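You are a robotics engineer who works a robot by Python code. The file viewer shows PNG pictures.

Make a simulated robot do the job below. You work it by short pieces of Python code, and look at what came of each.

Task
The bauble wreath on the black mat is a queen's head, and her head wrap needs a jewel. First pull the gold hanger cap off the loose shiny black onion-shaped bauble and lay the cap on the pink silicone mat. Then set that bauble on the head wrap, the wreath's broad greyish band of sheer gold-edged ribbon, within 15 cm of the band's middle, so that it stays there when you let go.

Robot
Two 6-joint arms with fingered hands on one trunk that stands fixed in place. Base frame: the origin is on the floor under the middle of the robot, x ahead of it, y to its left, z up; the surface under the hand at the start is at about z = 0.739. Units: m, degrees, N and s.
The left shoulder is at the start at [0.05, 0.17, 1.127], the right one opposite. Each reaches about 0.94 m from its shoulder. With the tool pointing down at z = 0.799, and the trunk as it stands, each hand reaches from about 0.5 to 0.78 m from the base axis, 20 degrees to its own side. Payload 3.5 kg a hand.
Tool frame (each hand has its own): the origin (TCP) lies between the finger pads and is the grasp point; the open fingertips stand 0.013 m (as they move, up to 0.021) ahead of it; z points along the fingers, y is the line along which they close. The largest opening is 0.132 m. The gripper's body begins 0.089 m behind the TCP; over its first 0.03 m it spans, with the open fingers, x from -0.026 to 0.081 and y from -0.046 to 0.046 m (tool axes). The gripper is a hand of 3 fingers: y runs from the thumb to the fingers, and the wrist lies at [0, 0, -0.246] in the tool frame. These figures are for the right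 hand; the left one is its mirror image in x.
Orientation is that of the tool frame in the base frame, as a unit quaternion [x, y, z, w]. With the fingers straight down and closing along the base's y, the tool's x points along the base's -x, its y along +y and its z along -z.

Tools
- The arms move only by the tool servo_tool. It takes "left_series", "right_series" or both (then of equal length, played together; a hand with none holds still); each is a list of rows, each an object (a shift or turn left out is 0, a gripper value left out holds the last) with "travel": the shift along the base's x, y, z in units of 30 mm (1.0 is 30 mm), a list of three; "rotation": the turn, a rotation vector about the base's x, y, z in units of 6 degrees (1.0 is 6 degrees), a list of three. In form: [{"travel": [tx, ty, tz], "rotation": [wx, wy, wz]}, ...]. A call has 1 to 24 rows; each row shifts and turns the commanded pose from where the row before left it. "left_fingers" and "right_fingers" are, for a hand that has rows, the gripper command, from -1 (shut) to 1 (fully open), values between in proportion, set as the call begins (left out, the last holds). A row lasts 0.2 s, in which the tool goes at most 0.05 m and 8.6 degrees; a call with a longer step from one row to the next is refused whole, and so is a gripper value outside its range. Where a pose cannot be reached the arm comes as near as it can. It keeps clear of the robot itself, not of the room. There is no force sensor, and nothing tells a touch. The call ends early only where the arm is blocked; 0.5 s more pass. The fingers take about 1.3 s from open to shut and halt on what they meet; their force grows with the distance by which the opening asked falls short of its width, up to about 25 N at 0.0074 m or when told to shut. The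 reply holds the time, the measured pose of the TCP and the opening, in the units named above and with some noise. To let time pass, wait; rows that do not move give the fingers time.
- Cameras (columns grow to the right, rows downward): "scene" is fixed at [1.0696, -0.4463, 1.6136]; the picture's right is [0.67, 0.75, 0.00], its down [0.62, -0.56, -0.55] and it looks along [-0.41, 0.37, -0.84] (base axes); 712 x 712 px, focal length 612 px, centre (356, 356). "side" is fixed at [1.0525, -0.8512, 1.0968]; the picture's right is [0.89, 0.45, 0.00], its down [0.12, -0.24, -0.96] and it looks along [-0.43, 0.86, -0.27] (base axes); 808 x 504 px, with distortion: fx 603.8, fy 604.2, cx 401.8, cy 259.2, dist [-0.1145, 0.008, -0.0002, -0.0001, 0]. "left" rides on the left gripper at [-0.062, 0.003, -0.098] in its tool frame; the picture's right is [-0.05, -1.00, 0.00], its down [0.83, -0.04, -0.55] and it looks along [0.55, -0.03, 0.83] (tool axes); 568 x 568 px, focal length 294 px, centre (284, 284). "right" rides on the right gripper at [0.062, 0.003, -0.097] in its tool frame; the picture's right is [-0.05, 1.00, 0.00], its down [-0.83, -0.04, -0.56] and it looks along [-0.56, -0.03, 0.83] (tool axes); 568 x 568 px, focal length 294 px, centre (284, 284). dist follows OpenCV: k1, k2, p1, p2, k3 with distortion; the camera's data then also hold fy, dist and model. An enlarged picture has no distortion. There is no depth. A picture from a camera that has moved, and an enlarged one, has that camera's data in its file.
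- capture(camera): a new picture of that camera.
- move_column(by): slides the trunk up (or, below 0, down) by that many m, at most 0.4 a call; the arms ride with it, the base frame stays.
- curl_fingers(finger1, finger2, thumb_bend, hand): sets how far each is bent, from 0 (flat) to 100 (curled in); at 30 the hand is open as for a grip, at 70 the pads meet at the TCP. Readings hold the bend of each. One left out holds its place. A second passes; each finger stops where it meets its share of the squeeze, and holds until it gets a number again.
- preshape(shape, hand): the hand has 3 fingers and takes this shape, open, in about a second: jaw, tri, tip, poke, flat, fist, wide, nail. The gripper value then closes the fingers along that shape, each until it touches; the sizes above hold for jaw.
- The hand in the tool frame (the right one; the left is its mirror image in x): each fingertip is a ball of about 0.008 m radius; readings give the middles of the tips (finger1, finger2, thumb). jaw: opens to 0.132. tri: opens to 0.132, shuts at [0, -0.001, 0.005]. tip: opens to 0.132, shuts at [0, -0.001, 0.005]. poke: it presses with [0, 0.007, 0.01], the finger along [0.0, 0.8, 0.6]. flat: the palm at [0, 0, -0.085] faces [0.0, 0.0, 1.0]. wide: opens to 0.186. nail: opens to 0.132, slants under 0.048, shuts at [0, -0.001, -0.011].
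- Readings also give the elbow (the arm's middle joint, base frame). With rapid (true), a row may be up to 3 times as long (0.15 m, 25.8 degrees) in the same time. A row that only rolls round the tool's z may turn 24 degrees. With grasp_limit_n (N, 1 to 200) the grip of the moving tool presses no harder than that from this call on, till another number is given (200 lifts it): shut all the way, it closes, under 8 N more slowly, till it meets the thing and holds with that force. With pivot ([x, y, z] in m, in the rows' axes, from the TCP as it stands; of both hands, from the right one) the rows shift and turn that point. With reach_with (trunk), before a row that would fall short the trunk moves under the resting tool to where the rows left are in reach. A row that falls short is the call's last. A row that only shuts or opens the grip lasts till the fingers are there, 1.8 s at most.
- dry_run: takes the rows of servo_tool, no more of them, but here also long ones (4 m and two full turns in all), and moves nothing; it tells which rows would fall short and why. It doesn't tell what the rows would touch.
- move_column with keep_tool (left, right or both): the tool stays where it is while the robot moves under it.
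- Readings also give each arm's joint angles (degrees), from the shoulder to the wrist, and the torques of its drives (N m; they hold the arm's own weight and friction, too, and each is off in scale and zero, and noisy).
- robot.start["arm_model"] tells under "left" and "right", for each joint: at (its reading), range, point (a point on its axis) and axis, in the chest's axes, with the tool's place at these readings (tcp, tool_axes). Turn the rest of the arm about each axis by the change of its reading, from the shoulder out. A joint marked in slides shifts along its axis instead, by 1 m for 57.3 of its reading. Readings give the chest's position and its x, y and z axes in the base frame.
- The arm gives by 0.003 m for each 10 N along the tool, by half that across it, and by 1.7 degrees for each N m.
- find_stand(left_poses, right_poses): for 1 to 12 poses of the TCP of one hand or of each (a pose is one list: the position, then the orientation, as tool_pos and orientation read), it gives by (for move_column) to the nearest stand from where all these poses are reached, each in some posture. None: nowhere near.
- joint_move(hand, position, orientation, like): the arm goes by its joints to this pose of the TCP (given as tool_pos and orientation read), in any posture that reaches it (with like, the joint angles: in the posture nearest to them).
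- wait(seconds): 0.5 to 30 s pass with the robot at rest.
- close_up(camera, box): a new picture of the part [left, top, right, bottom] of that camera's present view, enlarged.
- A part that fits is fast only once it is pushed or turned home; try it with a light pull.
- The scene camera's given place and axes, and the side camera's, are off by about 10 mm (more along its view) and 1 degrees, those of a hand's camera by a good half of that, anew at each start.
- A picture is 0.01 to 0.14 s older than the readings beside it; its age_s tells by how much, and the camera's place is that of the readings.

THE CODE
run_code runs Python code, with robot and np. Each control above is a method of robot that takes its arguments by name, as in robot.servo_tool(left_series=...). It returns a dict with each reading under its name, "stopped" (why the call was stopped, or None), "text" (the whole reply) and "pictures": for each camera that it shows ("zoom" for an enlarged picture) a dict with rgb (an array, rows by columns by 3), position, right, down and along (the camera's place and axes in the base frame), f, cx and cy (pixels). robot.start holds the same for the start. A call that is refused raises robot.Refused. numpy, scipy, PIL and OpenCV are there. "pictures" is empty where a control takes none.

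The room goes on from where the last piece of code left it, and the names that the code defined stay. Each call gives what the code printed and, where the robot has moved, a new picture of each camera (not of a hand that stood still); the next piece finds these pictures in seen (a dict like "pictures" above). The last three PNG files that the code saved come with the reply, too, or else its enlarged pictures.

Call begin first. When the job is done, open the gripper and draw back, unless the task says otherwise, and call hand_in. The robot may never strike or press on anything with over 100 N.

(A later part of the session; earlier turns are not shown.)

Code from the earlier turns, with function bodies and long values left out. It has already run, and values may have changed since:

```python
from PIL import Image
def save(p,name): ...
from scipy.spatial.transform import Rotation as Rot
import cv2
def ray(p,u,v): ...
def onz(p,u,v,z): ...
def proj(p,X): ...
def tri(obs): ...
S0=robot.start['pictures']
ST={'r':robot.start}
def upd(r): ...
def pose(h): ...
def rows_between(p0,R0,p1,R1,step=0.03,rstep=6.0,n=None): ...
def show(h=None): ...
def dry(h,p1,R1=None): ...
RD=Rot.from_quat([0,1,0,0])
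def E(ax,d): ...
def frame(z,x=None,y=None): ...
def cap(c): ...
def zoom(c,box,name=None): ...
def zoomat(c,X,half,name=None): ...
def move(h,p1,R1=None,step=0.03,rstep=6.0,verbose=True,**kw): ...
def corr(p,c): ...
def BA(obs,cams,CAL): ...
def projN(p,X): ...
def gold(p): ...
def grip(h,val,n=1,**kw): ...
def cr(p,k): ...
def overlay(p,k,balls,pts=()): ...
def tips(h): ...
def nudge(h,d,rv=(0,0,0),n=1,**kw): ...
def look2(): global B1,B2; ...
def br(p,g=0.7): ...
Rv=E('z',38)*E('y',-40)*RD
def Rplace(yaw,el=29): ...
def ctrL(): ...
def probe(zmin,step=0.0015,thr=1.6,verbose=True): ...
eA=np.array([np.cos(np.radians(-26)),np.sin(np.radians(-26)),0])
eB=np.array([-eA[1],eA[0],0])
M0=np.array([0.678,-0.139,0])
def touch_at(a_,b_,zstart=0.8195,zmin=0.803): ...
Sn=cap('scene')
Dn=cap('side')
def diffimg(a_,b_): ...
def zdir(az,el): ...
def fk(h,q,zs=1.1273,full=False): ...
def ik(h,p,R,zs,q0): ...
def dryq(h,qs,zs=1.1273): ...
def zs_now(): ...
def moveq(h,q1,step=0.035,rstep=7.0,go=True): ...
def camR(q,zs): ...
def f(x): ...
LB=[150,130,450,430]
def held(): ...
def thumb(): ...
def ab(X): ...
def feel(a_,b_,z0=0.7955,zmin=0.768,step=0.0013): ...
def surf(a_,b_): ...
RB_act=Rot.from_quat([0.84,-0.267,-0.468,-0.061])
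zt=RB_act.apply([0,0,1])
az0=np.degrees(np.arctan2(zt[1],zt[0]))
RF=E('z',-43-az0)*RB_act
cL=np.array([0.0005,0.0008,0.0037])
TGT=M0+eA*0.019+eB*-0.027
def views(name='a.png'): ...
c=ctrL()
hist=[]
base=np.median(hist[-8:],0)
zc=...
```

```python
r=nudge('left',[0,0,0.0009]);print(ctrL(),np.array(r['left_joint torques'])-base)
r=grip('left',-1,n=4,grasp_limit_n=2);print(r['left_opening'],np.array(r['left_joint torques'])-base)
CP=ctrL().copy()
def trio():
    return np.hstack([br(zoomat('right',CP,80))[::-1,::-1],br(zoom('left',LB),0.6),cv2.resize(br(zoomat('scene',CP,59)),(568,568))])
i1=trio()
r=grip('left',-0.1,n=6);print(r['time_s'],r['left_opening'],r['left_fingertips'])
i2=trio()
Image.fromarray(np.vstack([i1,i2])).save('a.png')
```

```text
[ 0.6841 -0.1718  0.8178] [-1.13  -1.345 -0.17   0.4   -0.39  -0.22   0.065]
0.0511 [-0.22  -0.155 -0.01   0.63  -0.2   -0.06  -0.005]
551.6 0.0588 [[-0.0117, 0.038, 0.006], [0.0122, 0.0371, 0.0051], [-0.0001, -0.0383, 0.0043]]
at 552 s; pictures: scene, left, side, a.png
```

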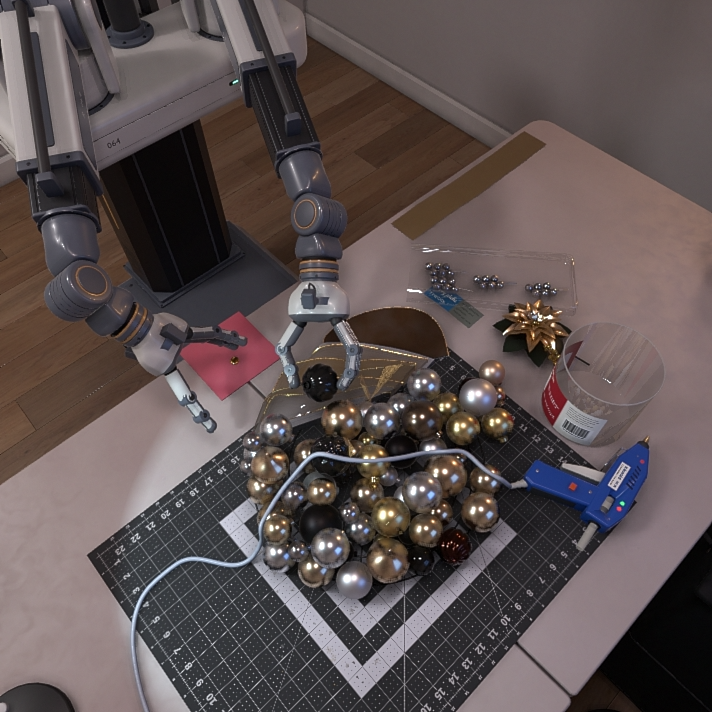

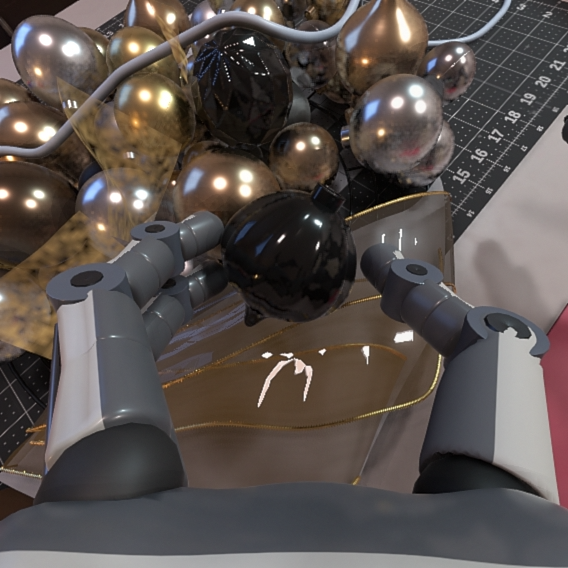

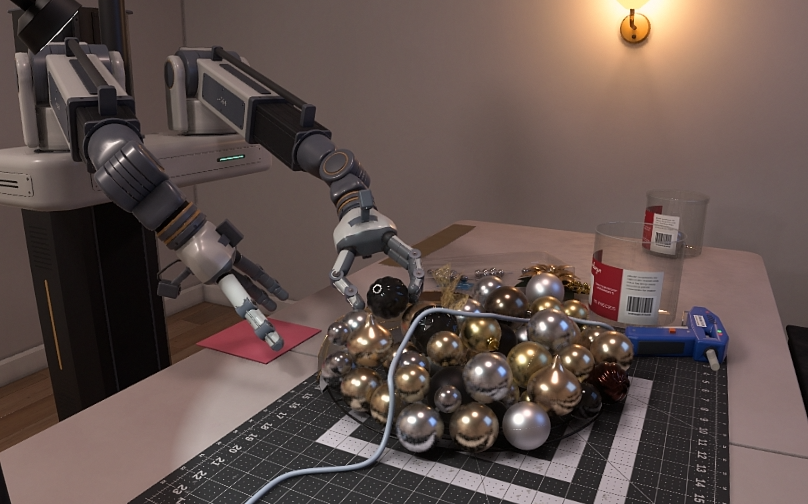

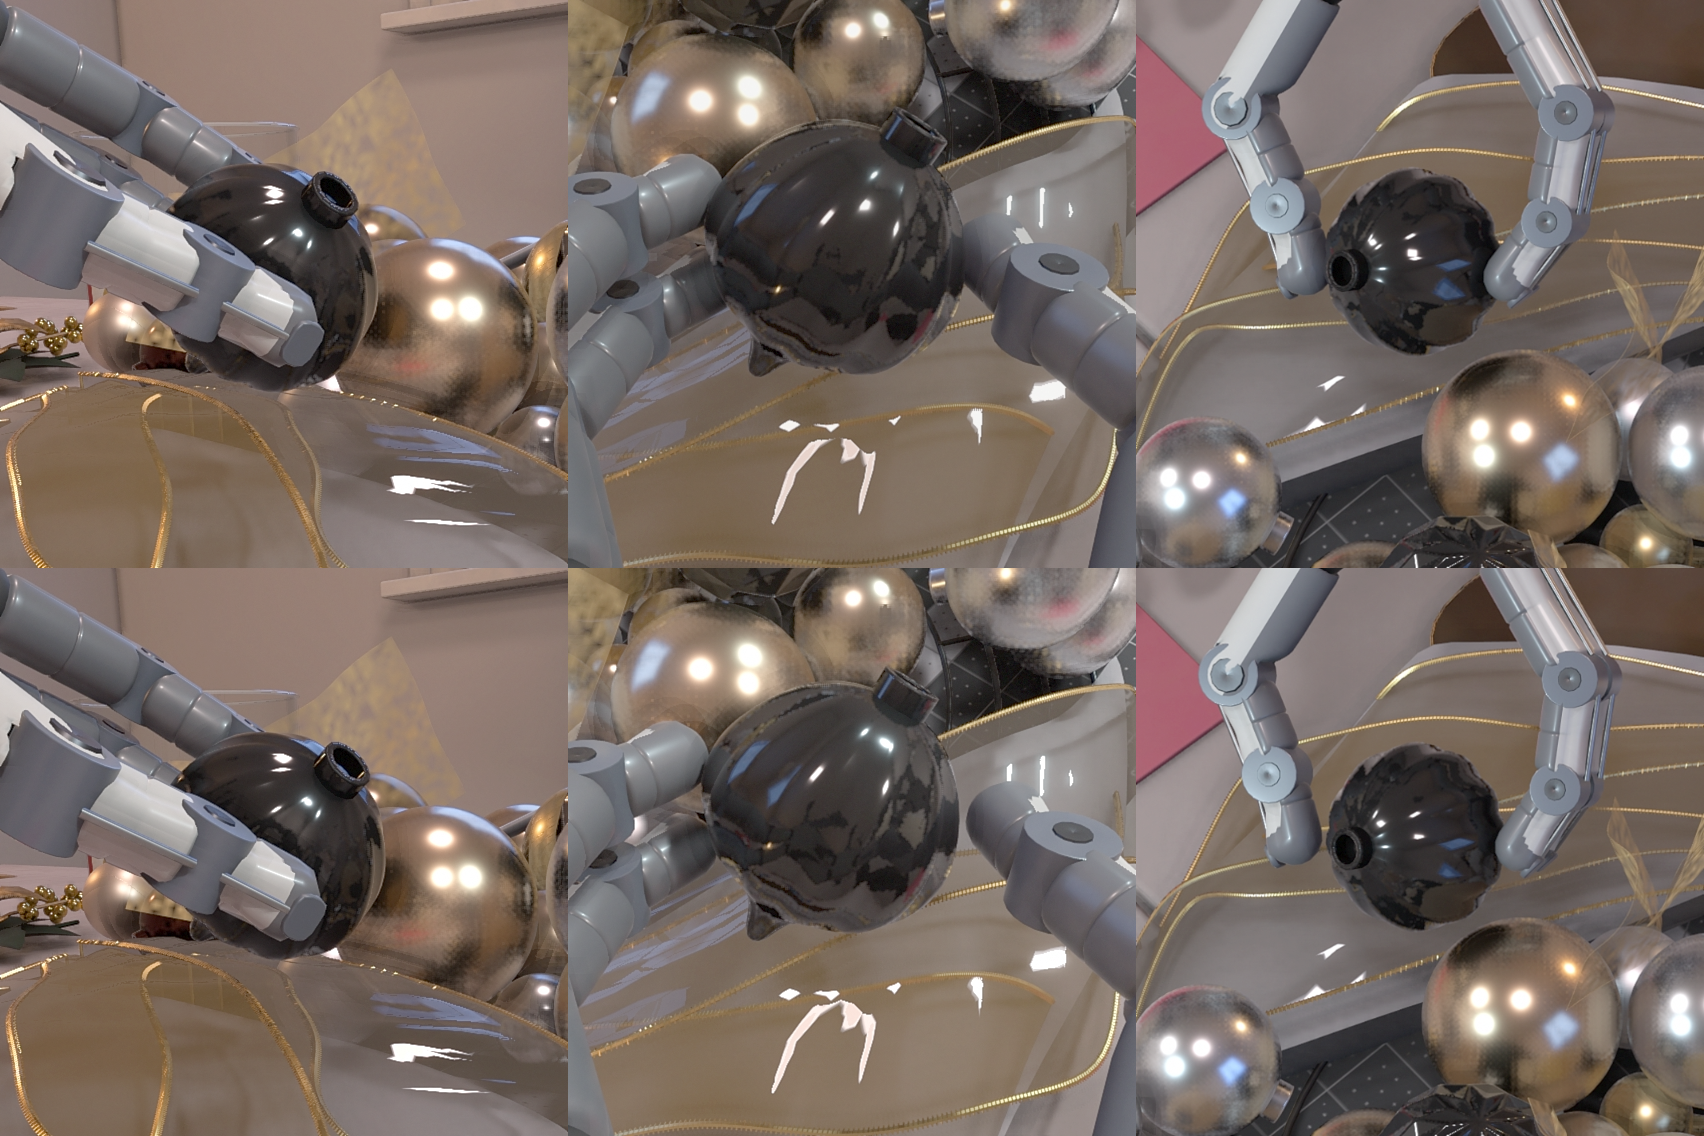

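```python
r=upd(robot.wait(seconds=3));i1=trio()
r=grip('left',0.0,n=8);print(r['time_s'],r['left_opening'],r['left_fingertips'])
r=upd(robot.wait(seconds=2));i2=trio()
Image.fromarray(np.vstack([i1,i2])).save('a.png')
```

```text
556.6 0.0659 [[-0.0117, 0.0413, 0.0055], [0.0119, 0.0409, 0.0053], [-0.0004, -0.0423, 0.0033]]
at 559 s; pictures: scene, left, side, a.png
```

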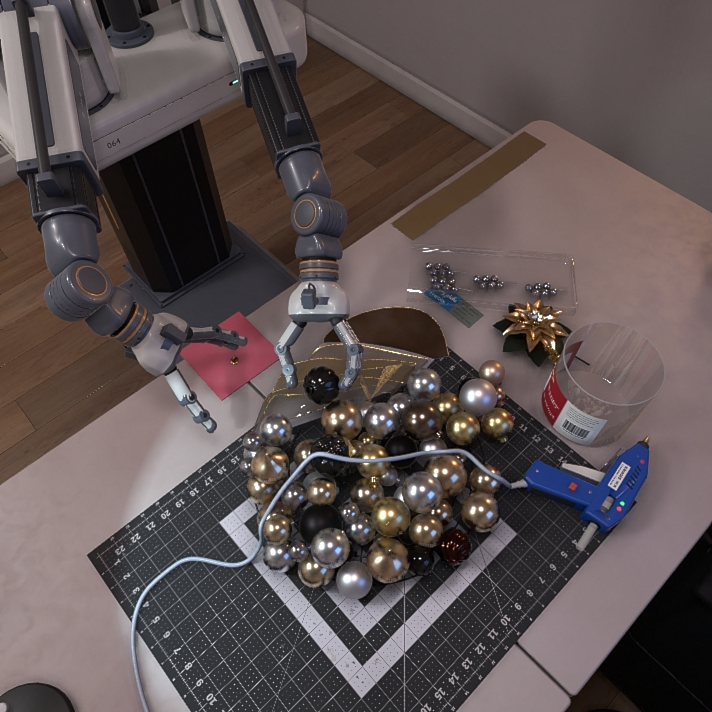

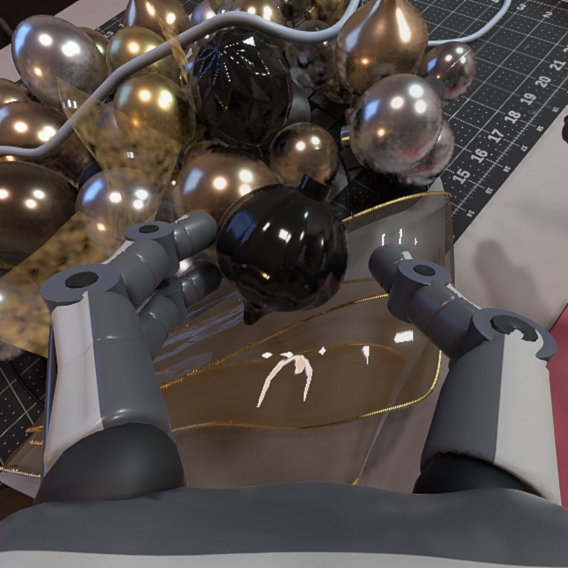

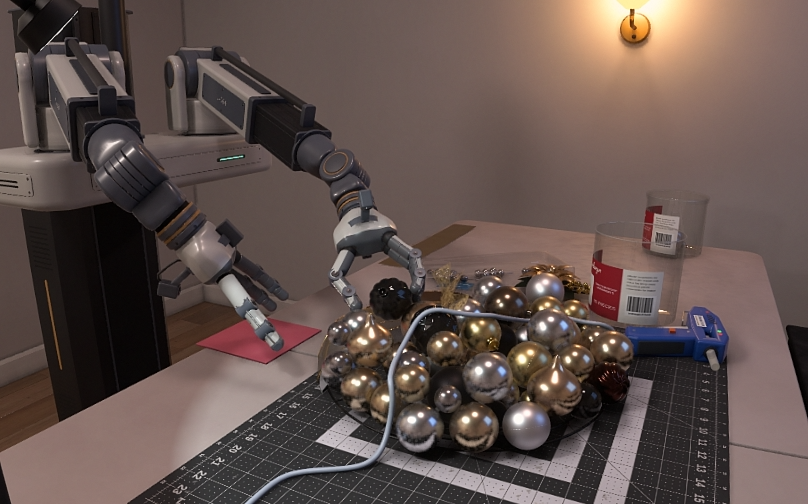

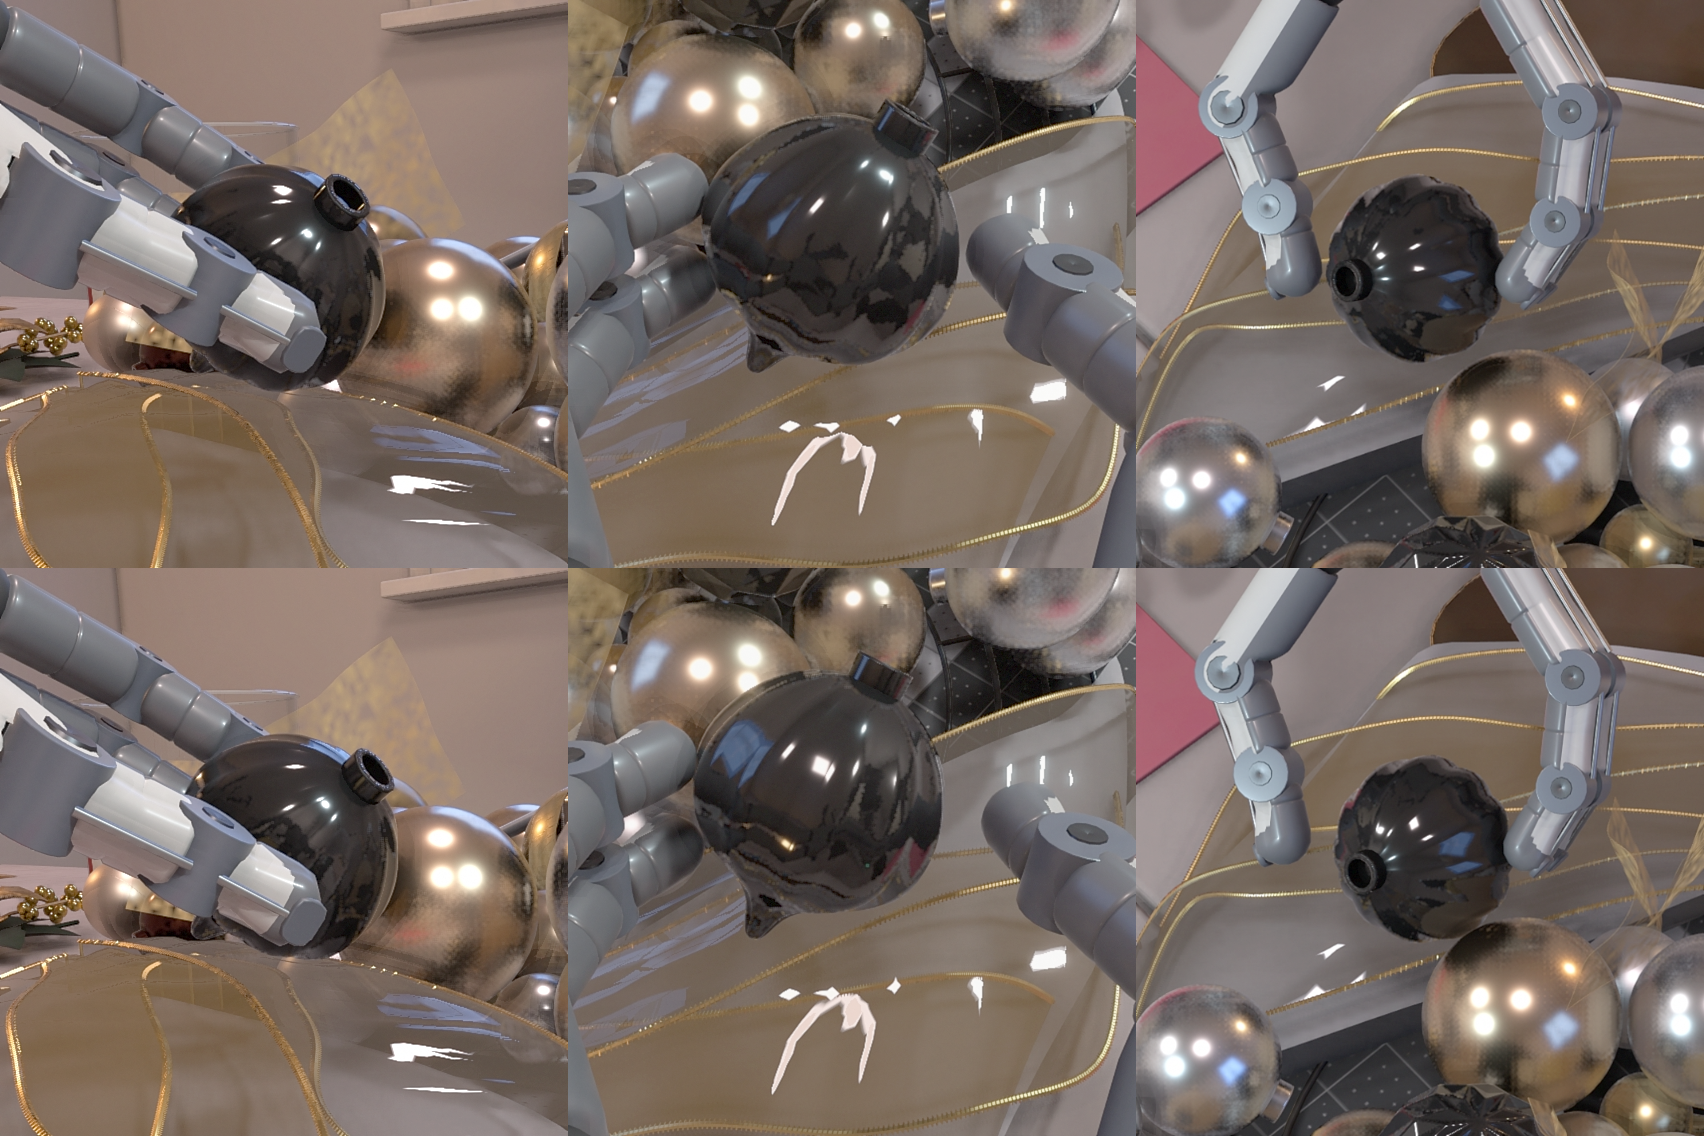

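```python
r=grip('left',0.1,n=8);print(r['time_s'],r['left_opening'])
r=upd(robot.wait(seconds=2));i1=trio()
r=upd(robot.wait(seconds=8));i2=trio()
Image.fromarray(np.vstack([i1,i2])).save('a.png')
```

```text
560.6 0.0724
at 571 s; pictures: scene, left, side, a.png
```

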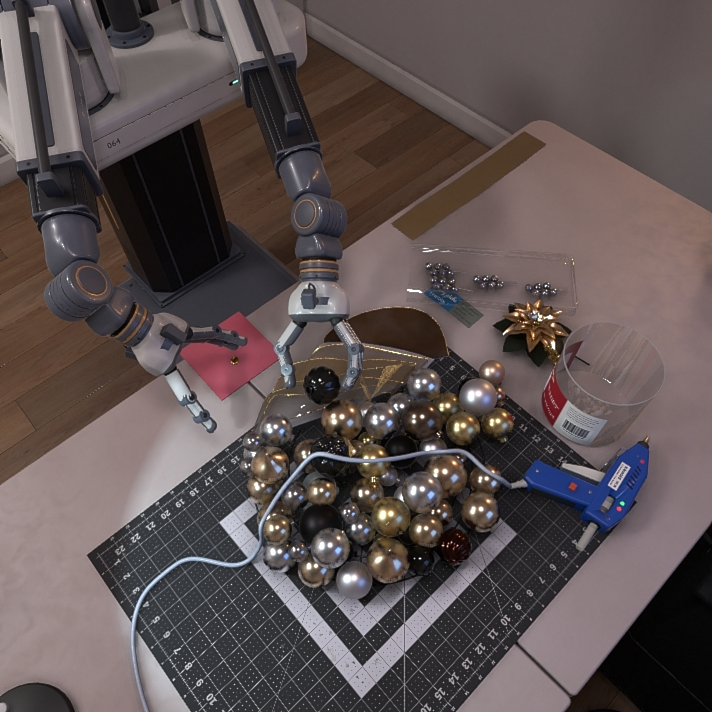

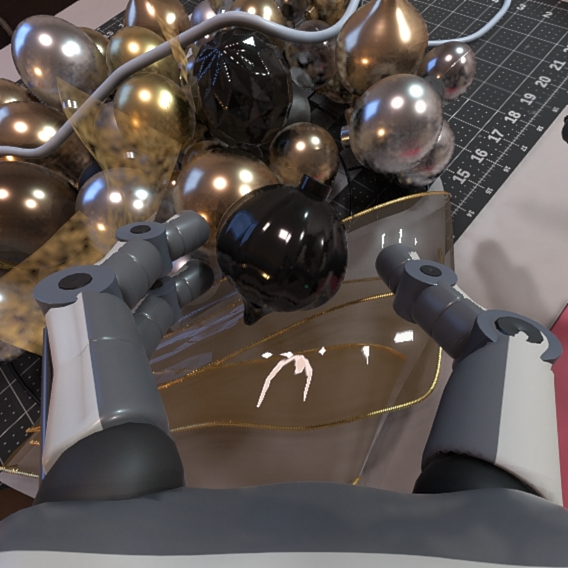

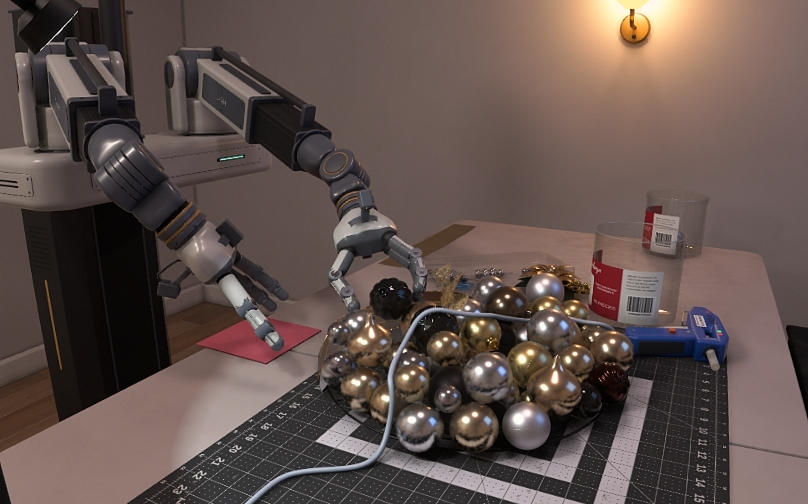

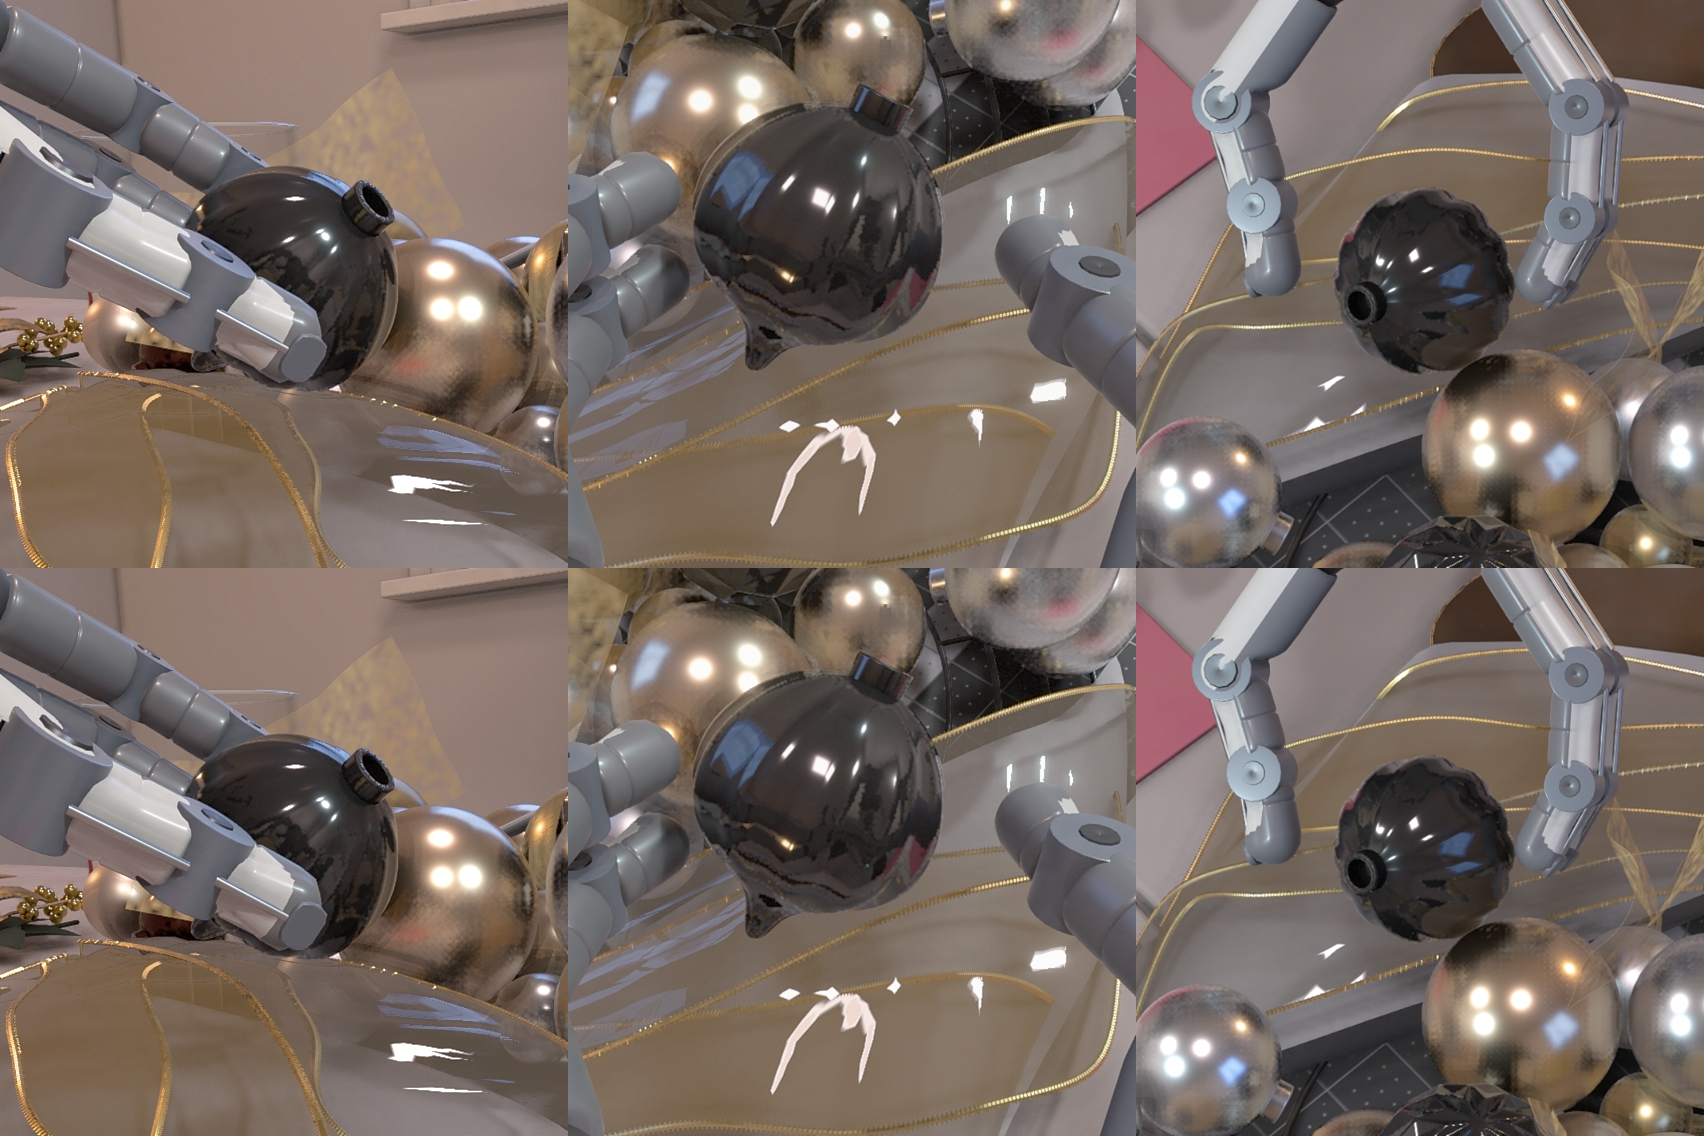

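```python
r=grip('left',0.3,n=5,grasp_limit_n=8);print(r['left_opening'])
p,R=pose('left');back=-R.apply([0,0,1])
nudge('left',back*0.02+[0,0,0.002],n=5)
nudge('left',back*0.05+[0,0,0.01],n=5)
r=grip('left',1.0)
nudge('left',[0,0.02,0.04],n=3)
CP2=np.array([0.689,-0.171,0.816])
F1=zoomat('right',CP2,80);F2=zoomat('left',CP2,90);F3=zoomat('scene',CP2,59)
Image.fromarray(np.hstack([br(F1)[::-1,::-1],br(F2,0.6),cv2.resize(br(F3),(568,568))])).save('a.png');show()
```

```text
0.0831
left pos [0.6404, -0.1102, 0.9101] q [0.396, 0.789, -0.132, 0.452] open 0.1315 j [-17.6, 80.4, 0.0, 2.8, 40.3, -33.7, 29.7] tq [-0.38, 13.7, 0.1, -4.47, 0.6, 0.47, -0.02]
right pos [0.5748, -0.2758, 0.8052] q [-0.306, 0.888, 0.112, 0.323] open 0.1321 j [27.0, 73.8, 0.0, 2.6, 41.5, -61.7, -171.5] tq [-1.12, 10.22, -0.08, -5.94, 0.58, 0.17, -0.01]
at 577 s; pictures: scene, left, side, a.png
```

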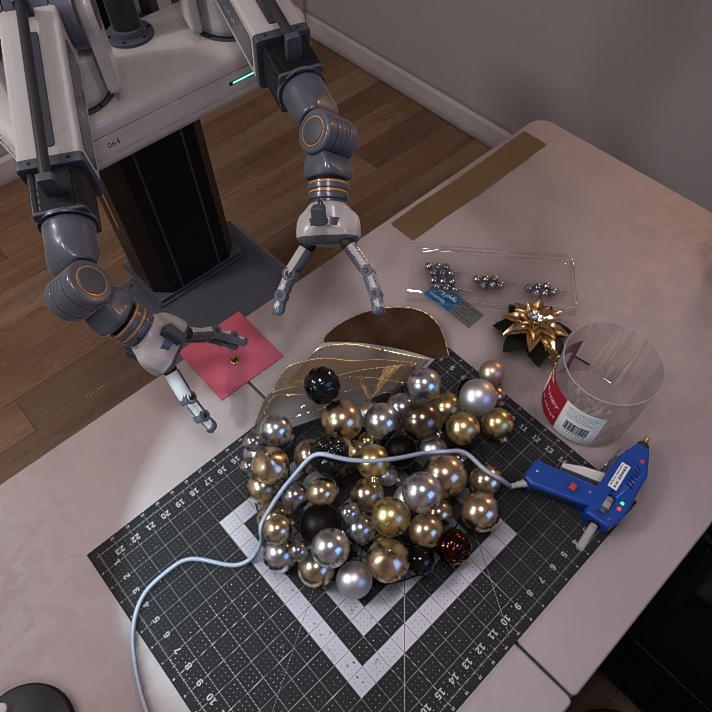

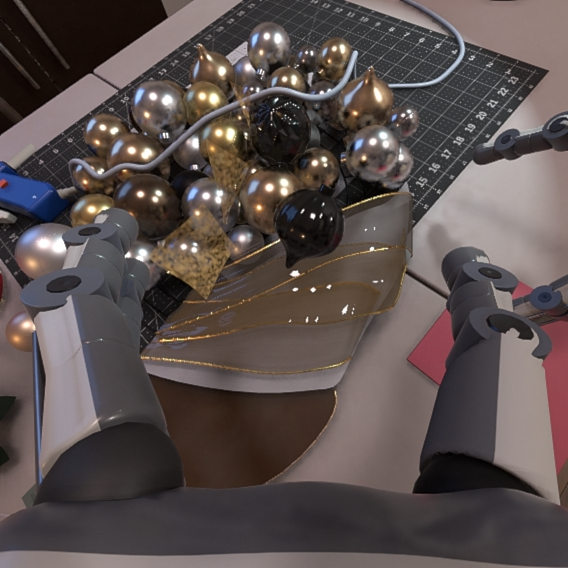

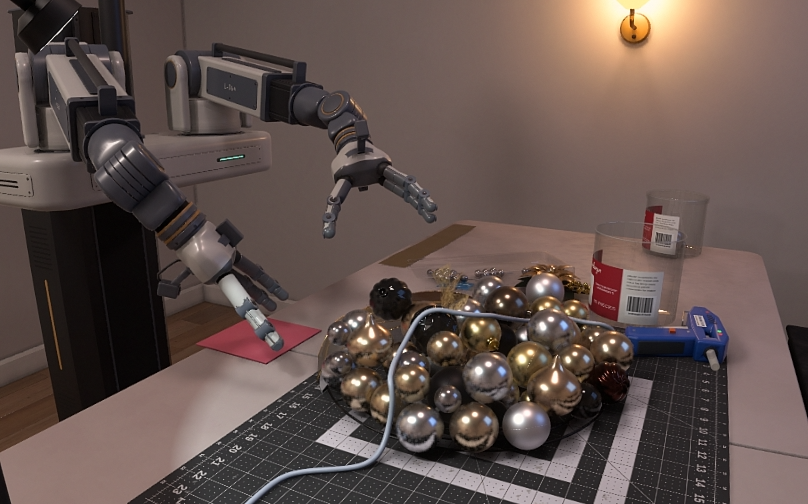

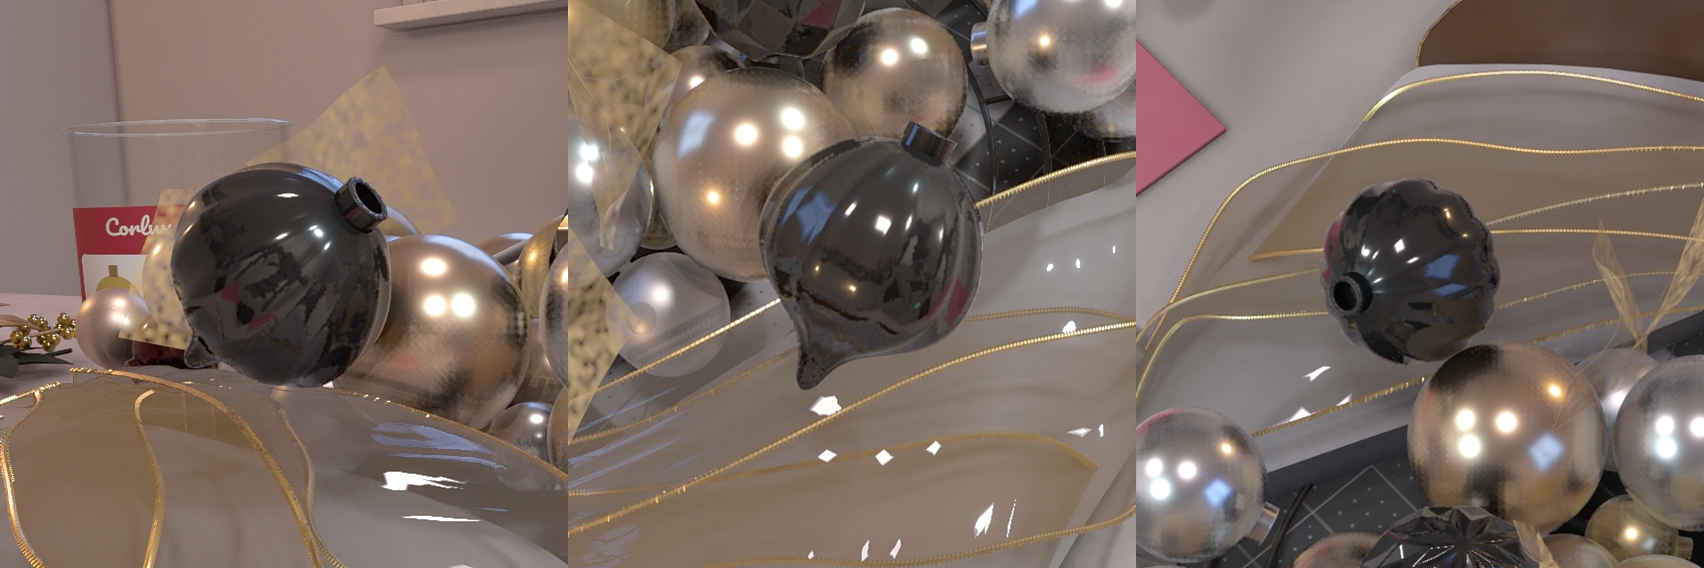

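```python
X,e=tri([(cr(F1,'r'),568-281,568-275),(cr(F2,'l'),304,248),(cr(F3,'s'),275*712/568,271*712/568)]);print('bauble',X,e)
ends=np.array([[0.68,-0.312],[0.62,-0.24],[0.60,-0.09],[0.75,0.021]]);mid=ends.mean(0);print('band middle',mid,'dist',np.linalg.norm(X[:2]-mid),np.linalg.norm(X[:2]-M0[:2]))
move('right',[0.54,-0.275,0.88],E('z',20)*E('y',-20)*RD,step=0.02)
move('left',[0.62,0.14,1.0],Rplace(-10,25),step=0.025,rstep=6) if False else None
p,R=pose('left');move('left',[0.66,0.16,1.0],E('z',35)*R,step=0.025,rstep=6)
move('right',[0.52,-0.28,0.99],RD,step=0.025)
H1=zoomat('scene',CP2,59)
upd(robot.wait(seconds=30))
H2=zoomat('scene',CP2,59)
print('change in 30 s',np.abs(cv2.GaussianBlur(H1['rgb'].astype(np.float32),(0,0),1.5)-cv2.GaussianBlur(H2['rgb'].astype(np.float32),(0,0),1.5)).max())
Image.fromarray(np.hstack([br(H1),br(H2)])).save('a.png')
Sn=cap('scene');Dn=cap('side')
Image.fromarray(np.hstack([br(Sn,0.6),diffimg(Sn,S0['scene'])])).save('b.png')
Image.fromarray(np.vstack([br(Dn,0.6),diffimg(Dn,S0['side'])])).save('c.png');show()
```

```text
bauble [ 0.6904 -0.1731  0.8182] [0.0014, 0.0021, 0.0014]
band middle [ 0.6625 -0.1552] dist 0.03317316986466906 0.03632536101383656
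right at [ 0.5398 -0.2752  0.8816] err [ 0.0002  0.0002 -0.0016] rot err 0.38
left at [0.6512 0.0143 0.9497] err [0.0088 0.1457 0.0503] rot err 18.96
SHORT: ['time_s: 580.3', 'left hand out of reach, approached as far as the arm can: row 6 (row 6: joint 3 at its end (1 is at the shoulder); short by 0.012 m and 2.0 degrees)', "left joints allow a turn about the tool's z of: [210.0, -130.0]"]
Traceback (most recent call last):
  File "code64", line 6, in <module>
    p,R=pose('left');move('left',[0.66,0.16,1.0],E('z',35)*R,step=0.025,rstep=6)
                     ~~~~^^^^^^^^^^^^^^^^^^^^^^^^^^^^^^^^^^^^^^^^^^^^^^^^^^^^^^^
  File "code8", line 14, in move
    raise RuntimeError('fell short')
RuntimeError: fell short
at 580 s; pictures: scene, right, left, side
```

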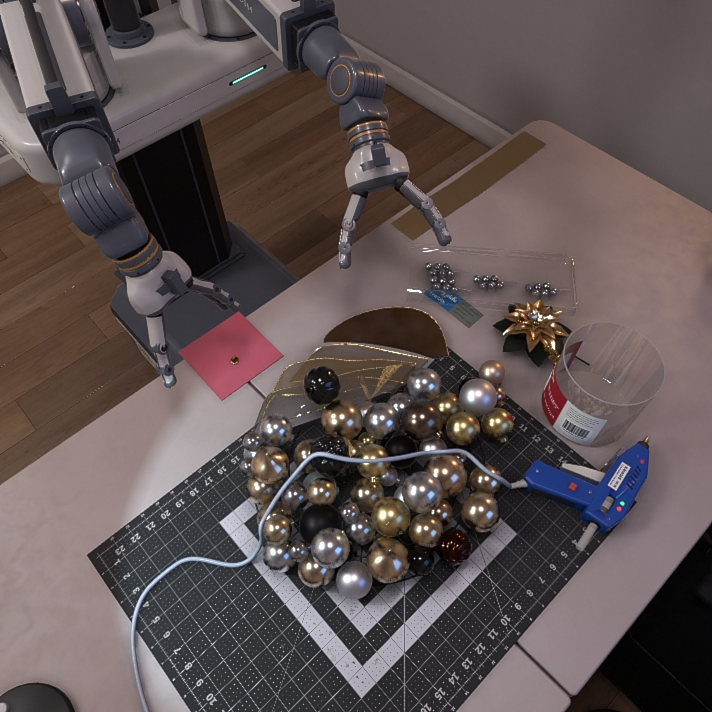

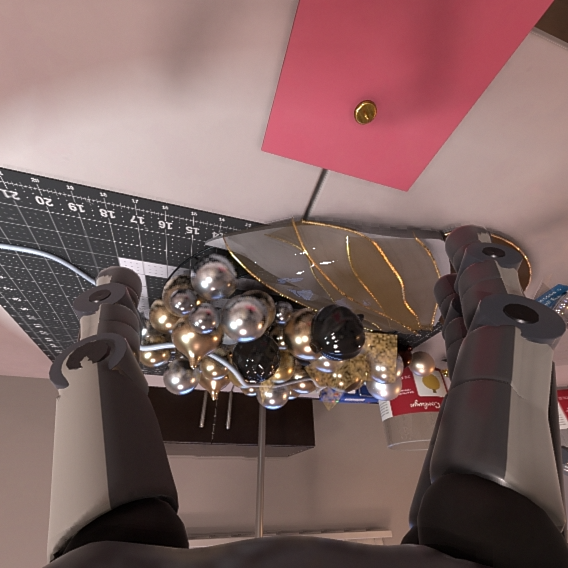

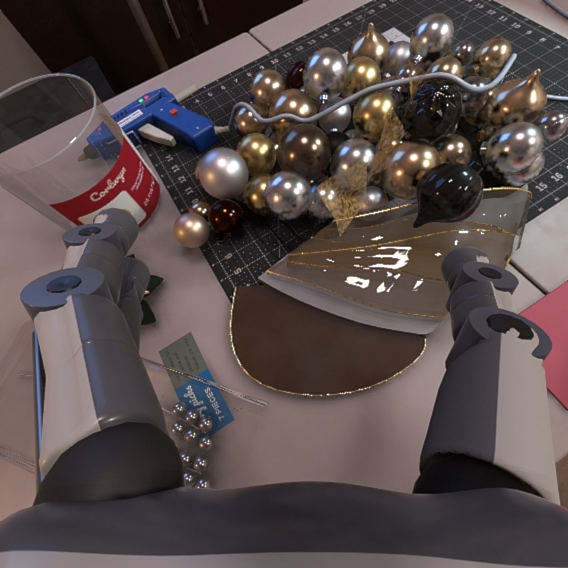

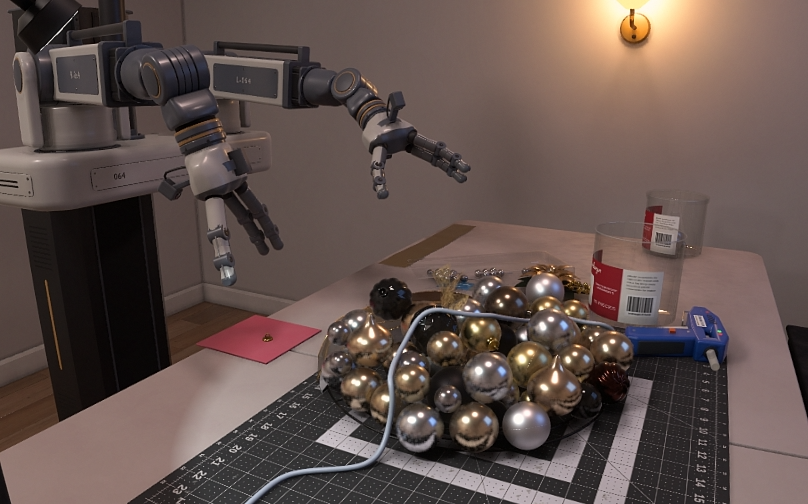

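```python
ql=ST['r']['left_joint angles'];print(ql)
moveq('left',[5,100,0,2,ql[4]*0.5,-75,ql[6]],step=0.03,rstep=6)
move('right',[0.52,-0.28,0.99],RD,step=0.025)
H1=zoomat('scene',CP2,59)
upd(robot.wait(seconds=30))
H2=zoomat('scene',CP2,59)
print('change in 30 s',np.abs(cv2.GaussianBlur(H1['rgb'].astype(np.float32),(0,0),1.5)-cv2.GaussianBlur(H2['rgb'].astype(np.float32),(0,0),1.5)).max())
Image.fromarray(np.hstack([br(F3),br(H2)])).save('a.png')
Sn=cap('scene');Dn=cap('side')
Image.fromarray(np.hstack([br(Sn,0.6),diffimg(Sn,S0['scene'])])).save('b.png')
Image.fromarray(np.vstack([br(Dn,0.6),diffimg(Dn,S0['side'])])).save('c.png');show()
```

```text
[-8.5, 84.9, 0.0, 0.2, 28.7, -33.6, 44.7]
left pos [0.6006, 0.1578, 0.9891] q [0.329, 0.911, -0.021, 0.249] open 0.1315 j [4.9, 100.4, 0.0, 1.8, 14.3, -75.1, 44.8] tq [-0.55, 12.52, -0.01, 6.45, 0.27, 0.39, 0.03]
right at [ 0.5187 -0.2788  0.989 ] err [ 0.0013 -0.0012  0.001 ] rot err 0.16
change in 30 s 1.7744598
left pos [0.6007, 0.1578, 0.989] q [0.329, 0.911, -0.021, 0.249] open 0.1315 j [4.9, 100.4, 0.0, 1.8, 14.3, -75.1, 44.8] tq [0.06, 13.12, 0.2, 6.67, 0.33, 0.42, 0.03]
right pos [0.5186, -0.2792, 0.9893] q [-0.001, 1.0, 0.002, -0.001] open 0.1321 j [13.2, 103.0, 0.0, 4.2, 0.2, -103.0, -103.2] tq [-1.43, 10.59, -0.25, 6.61, 0.05, 0.04, -0.04]
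at 614 s; pictures: scene, right, left, side, a.png, b.png, c.png
```

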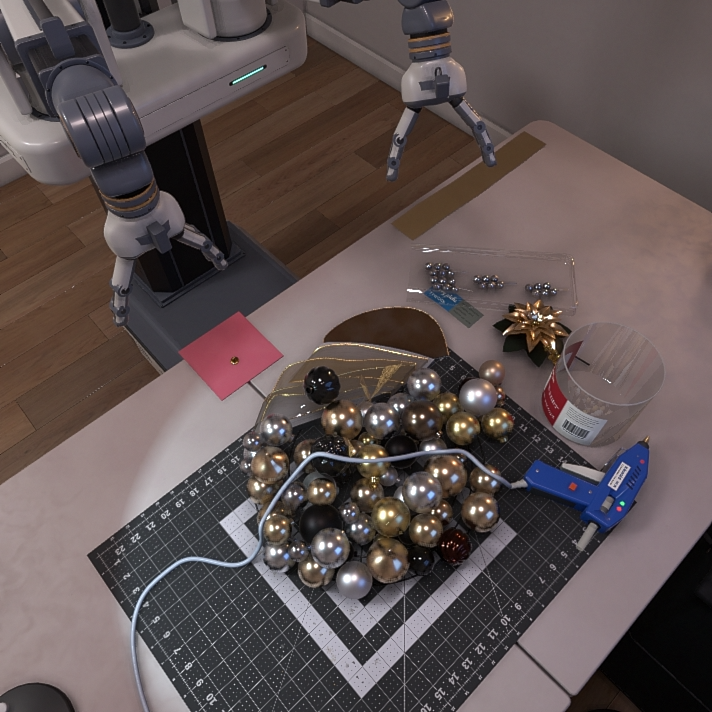

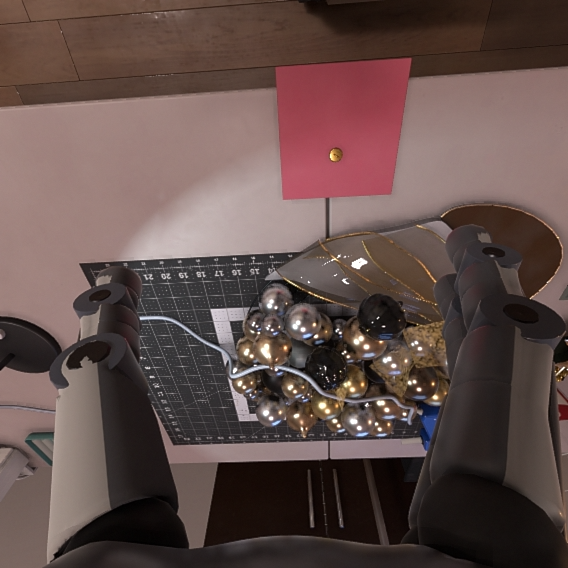

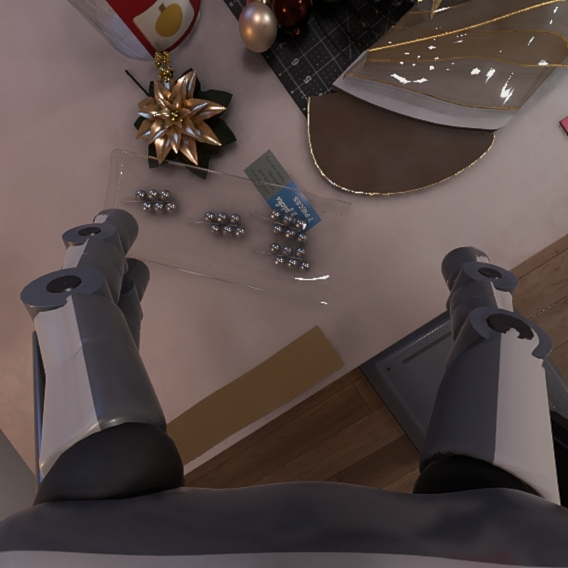

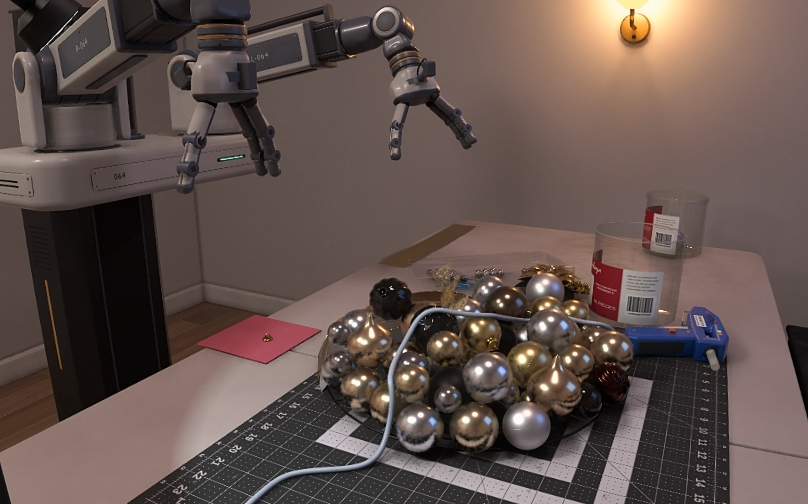

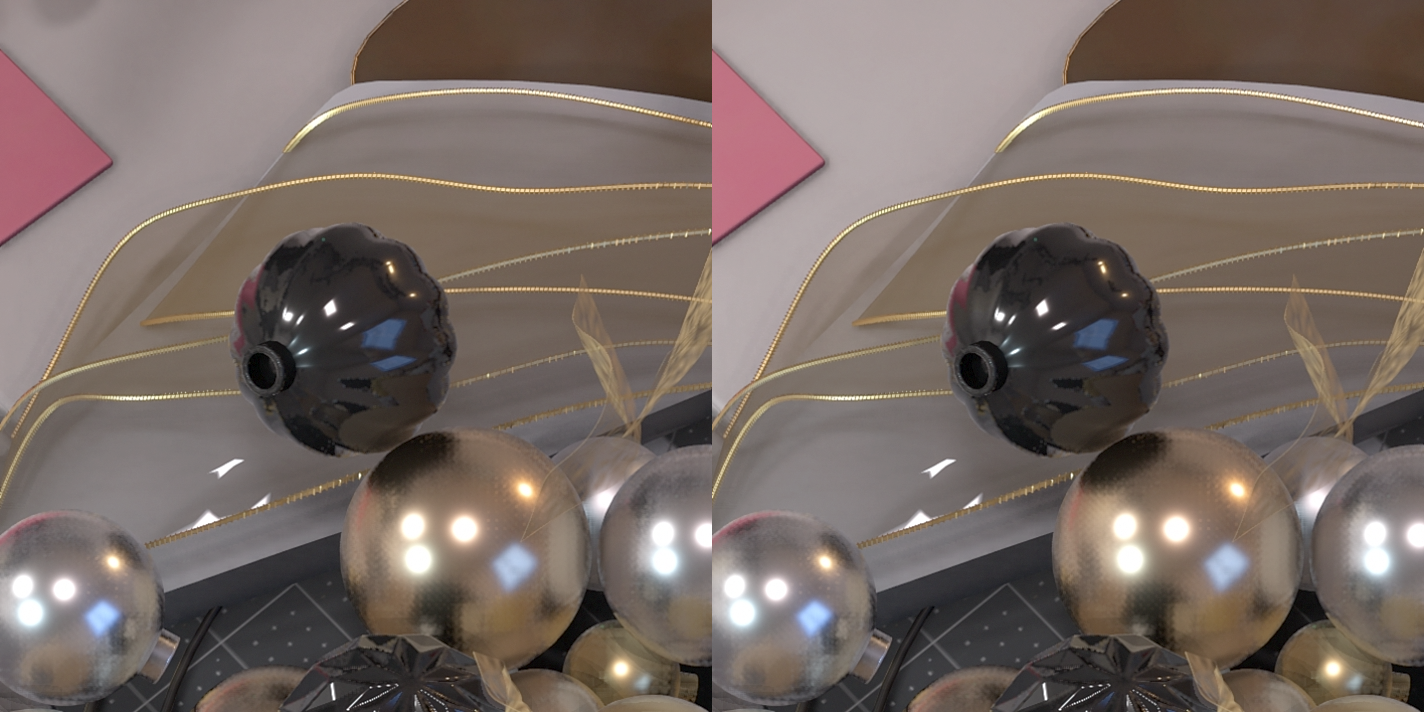

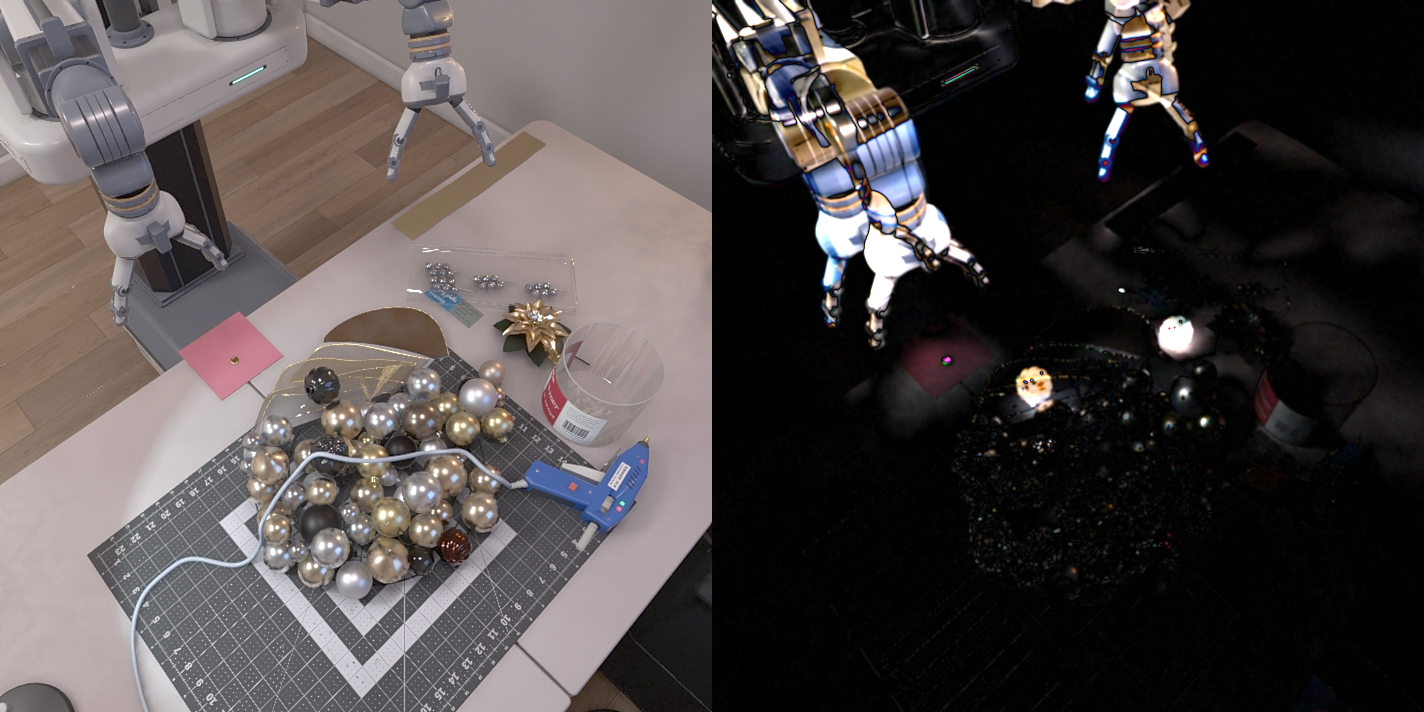

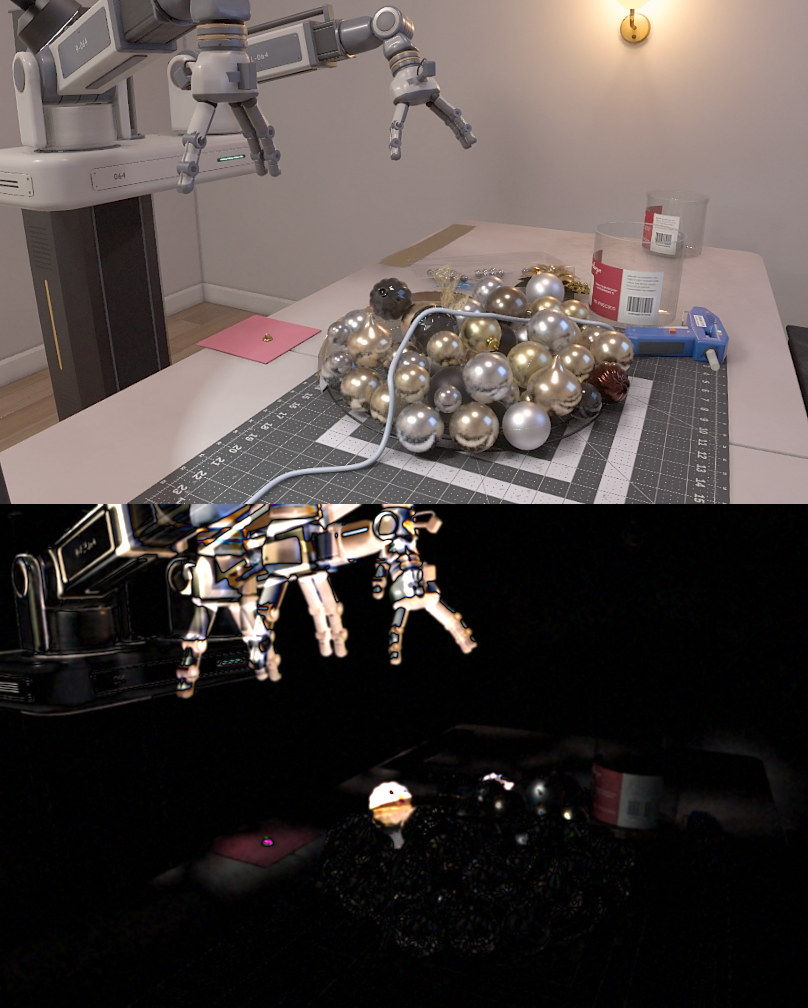

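Request:
hand_in()

```text
Handed in.
```

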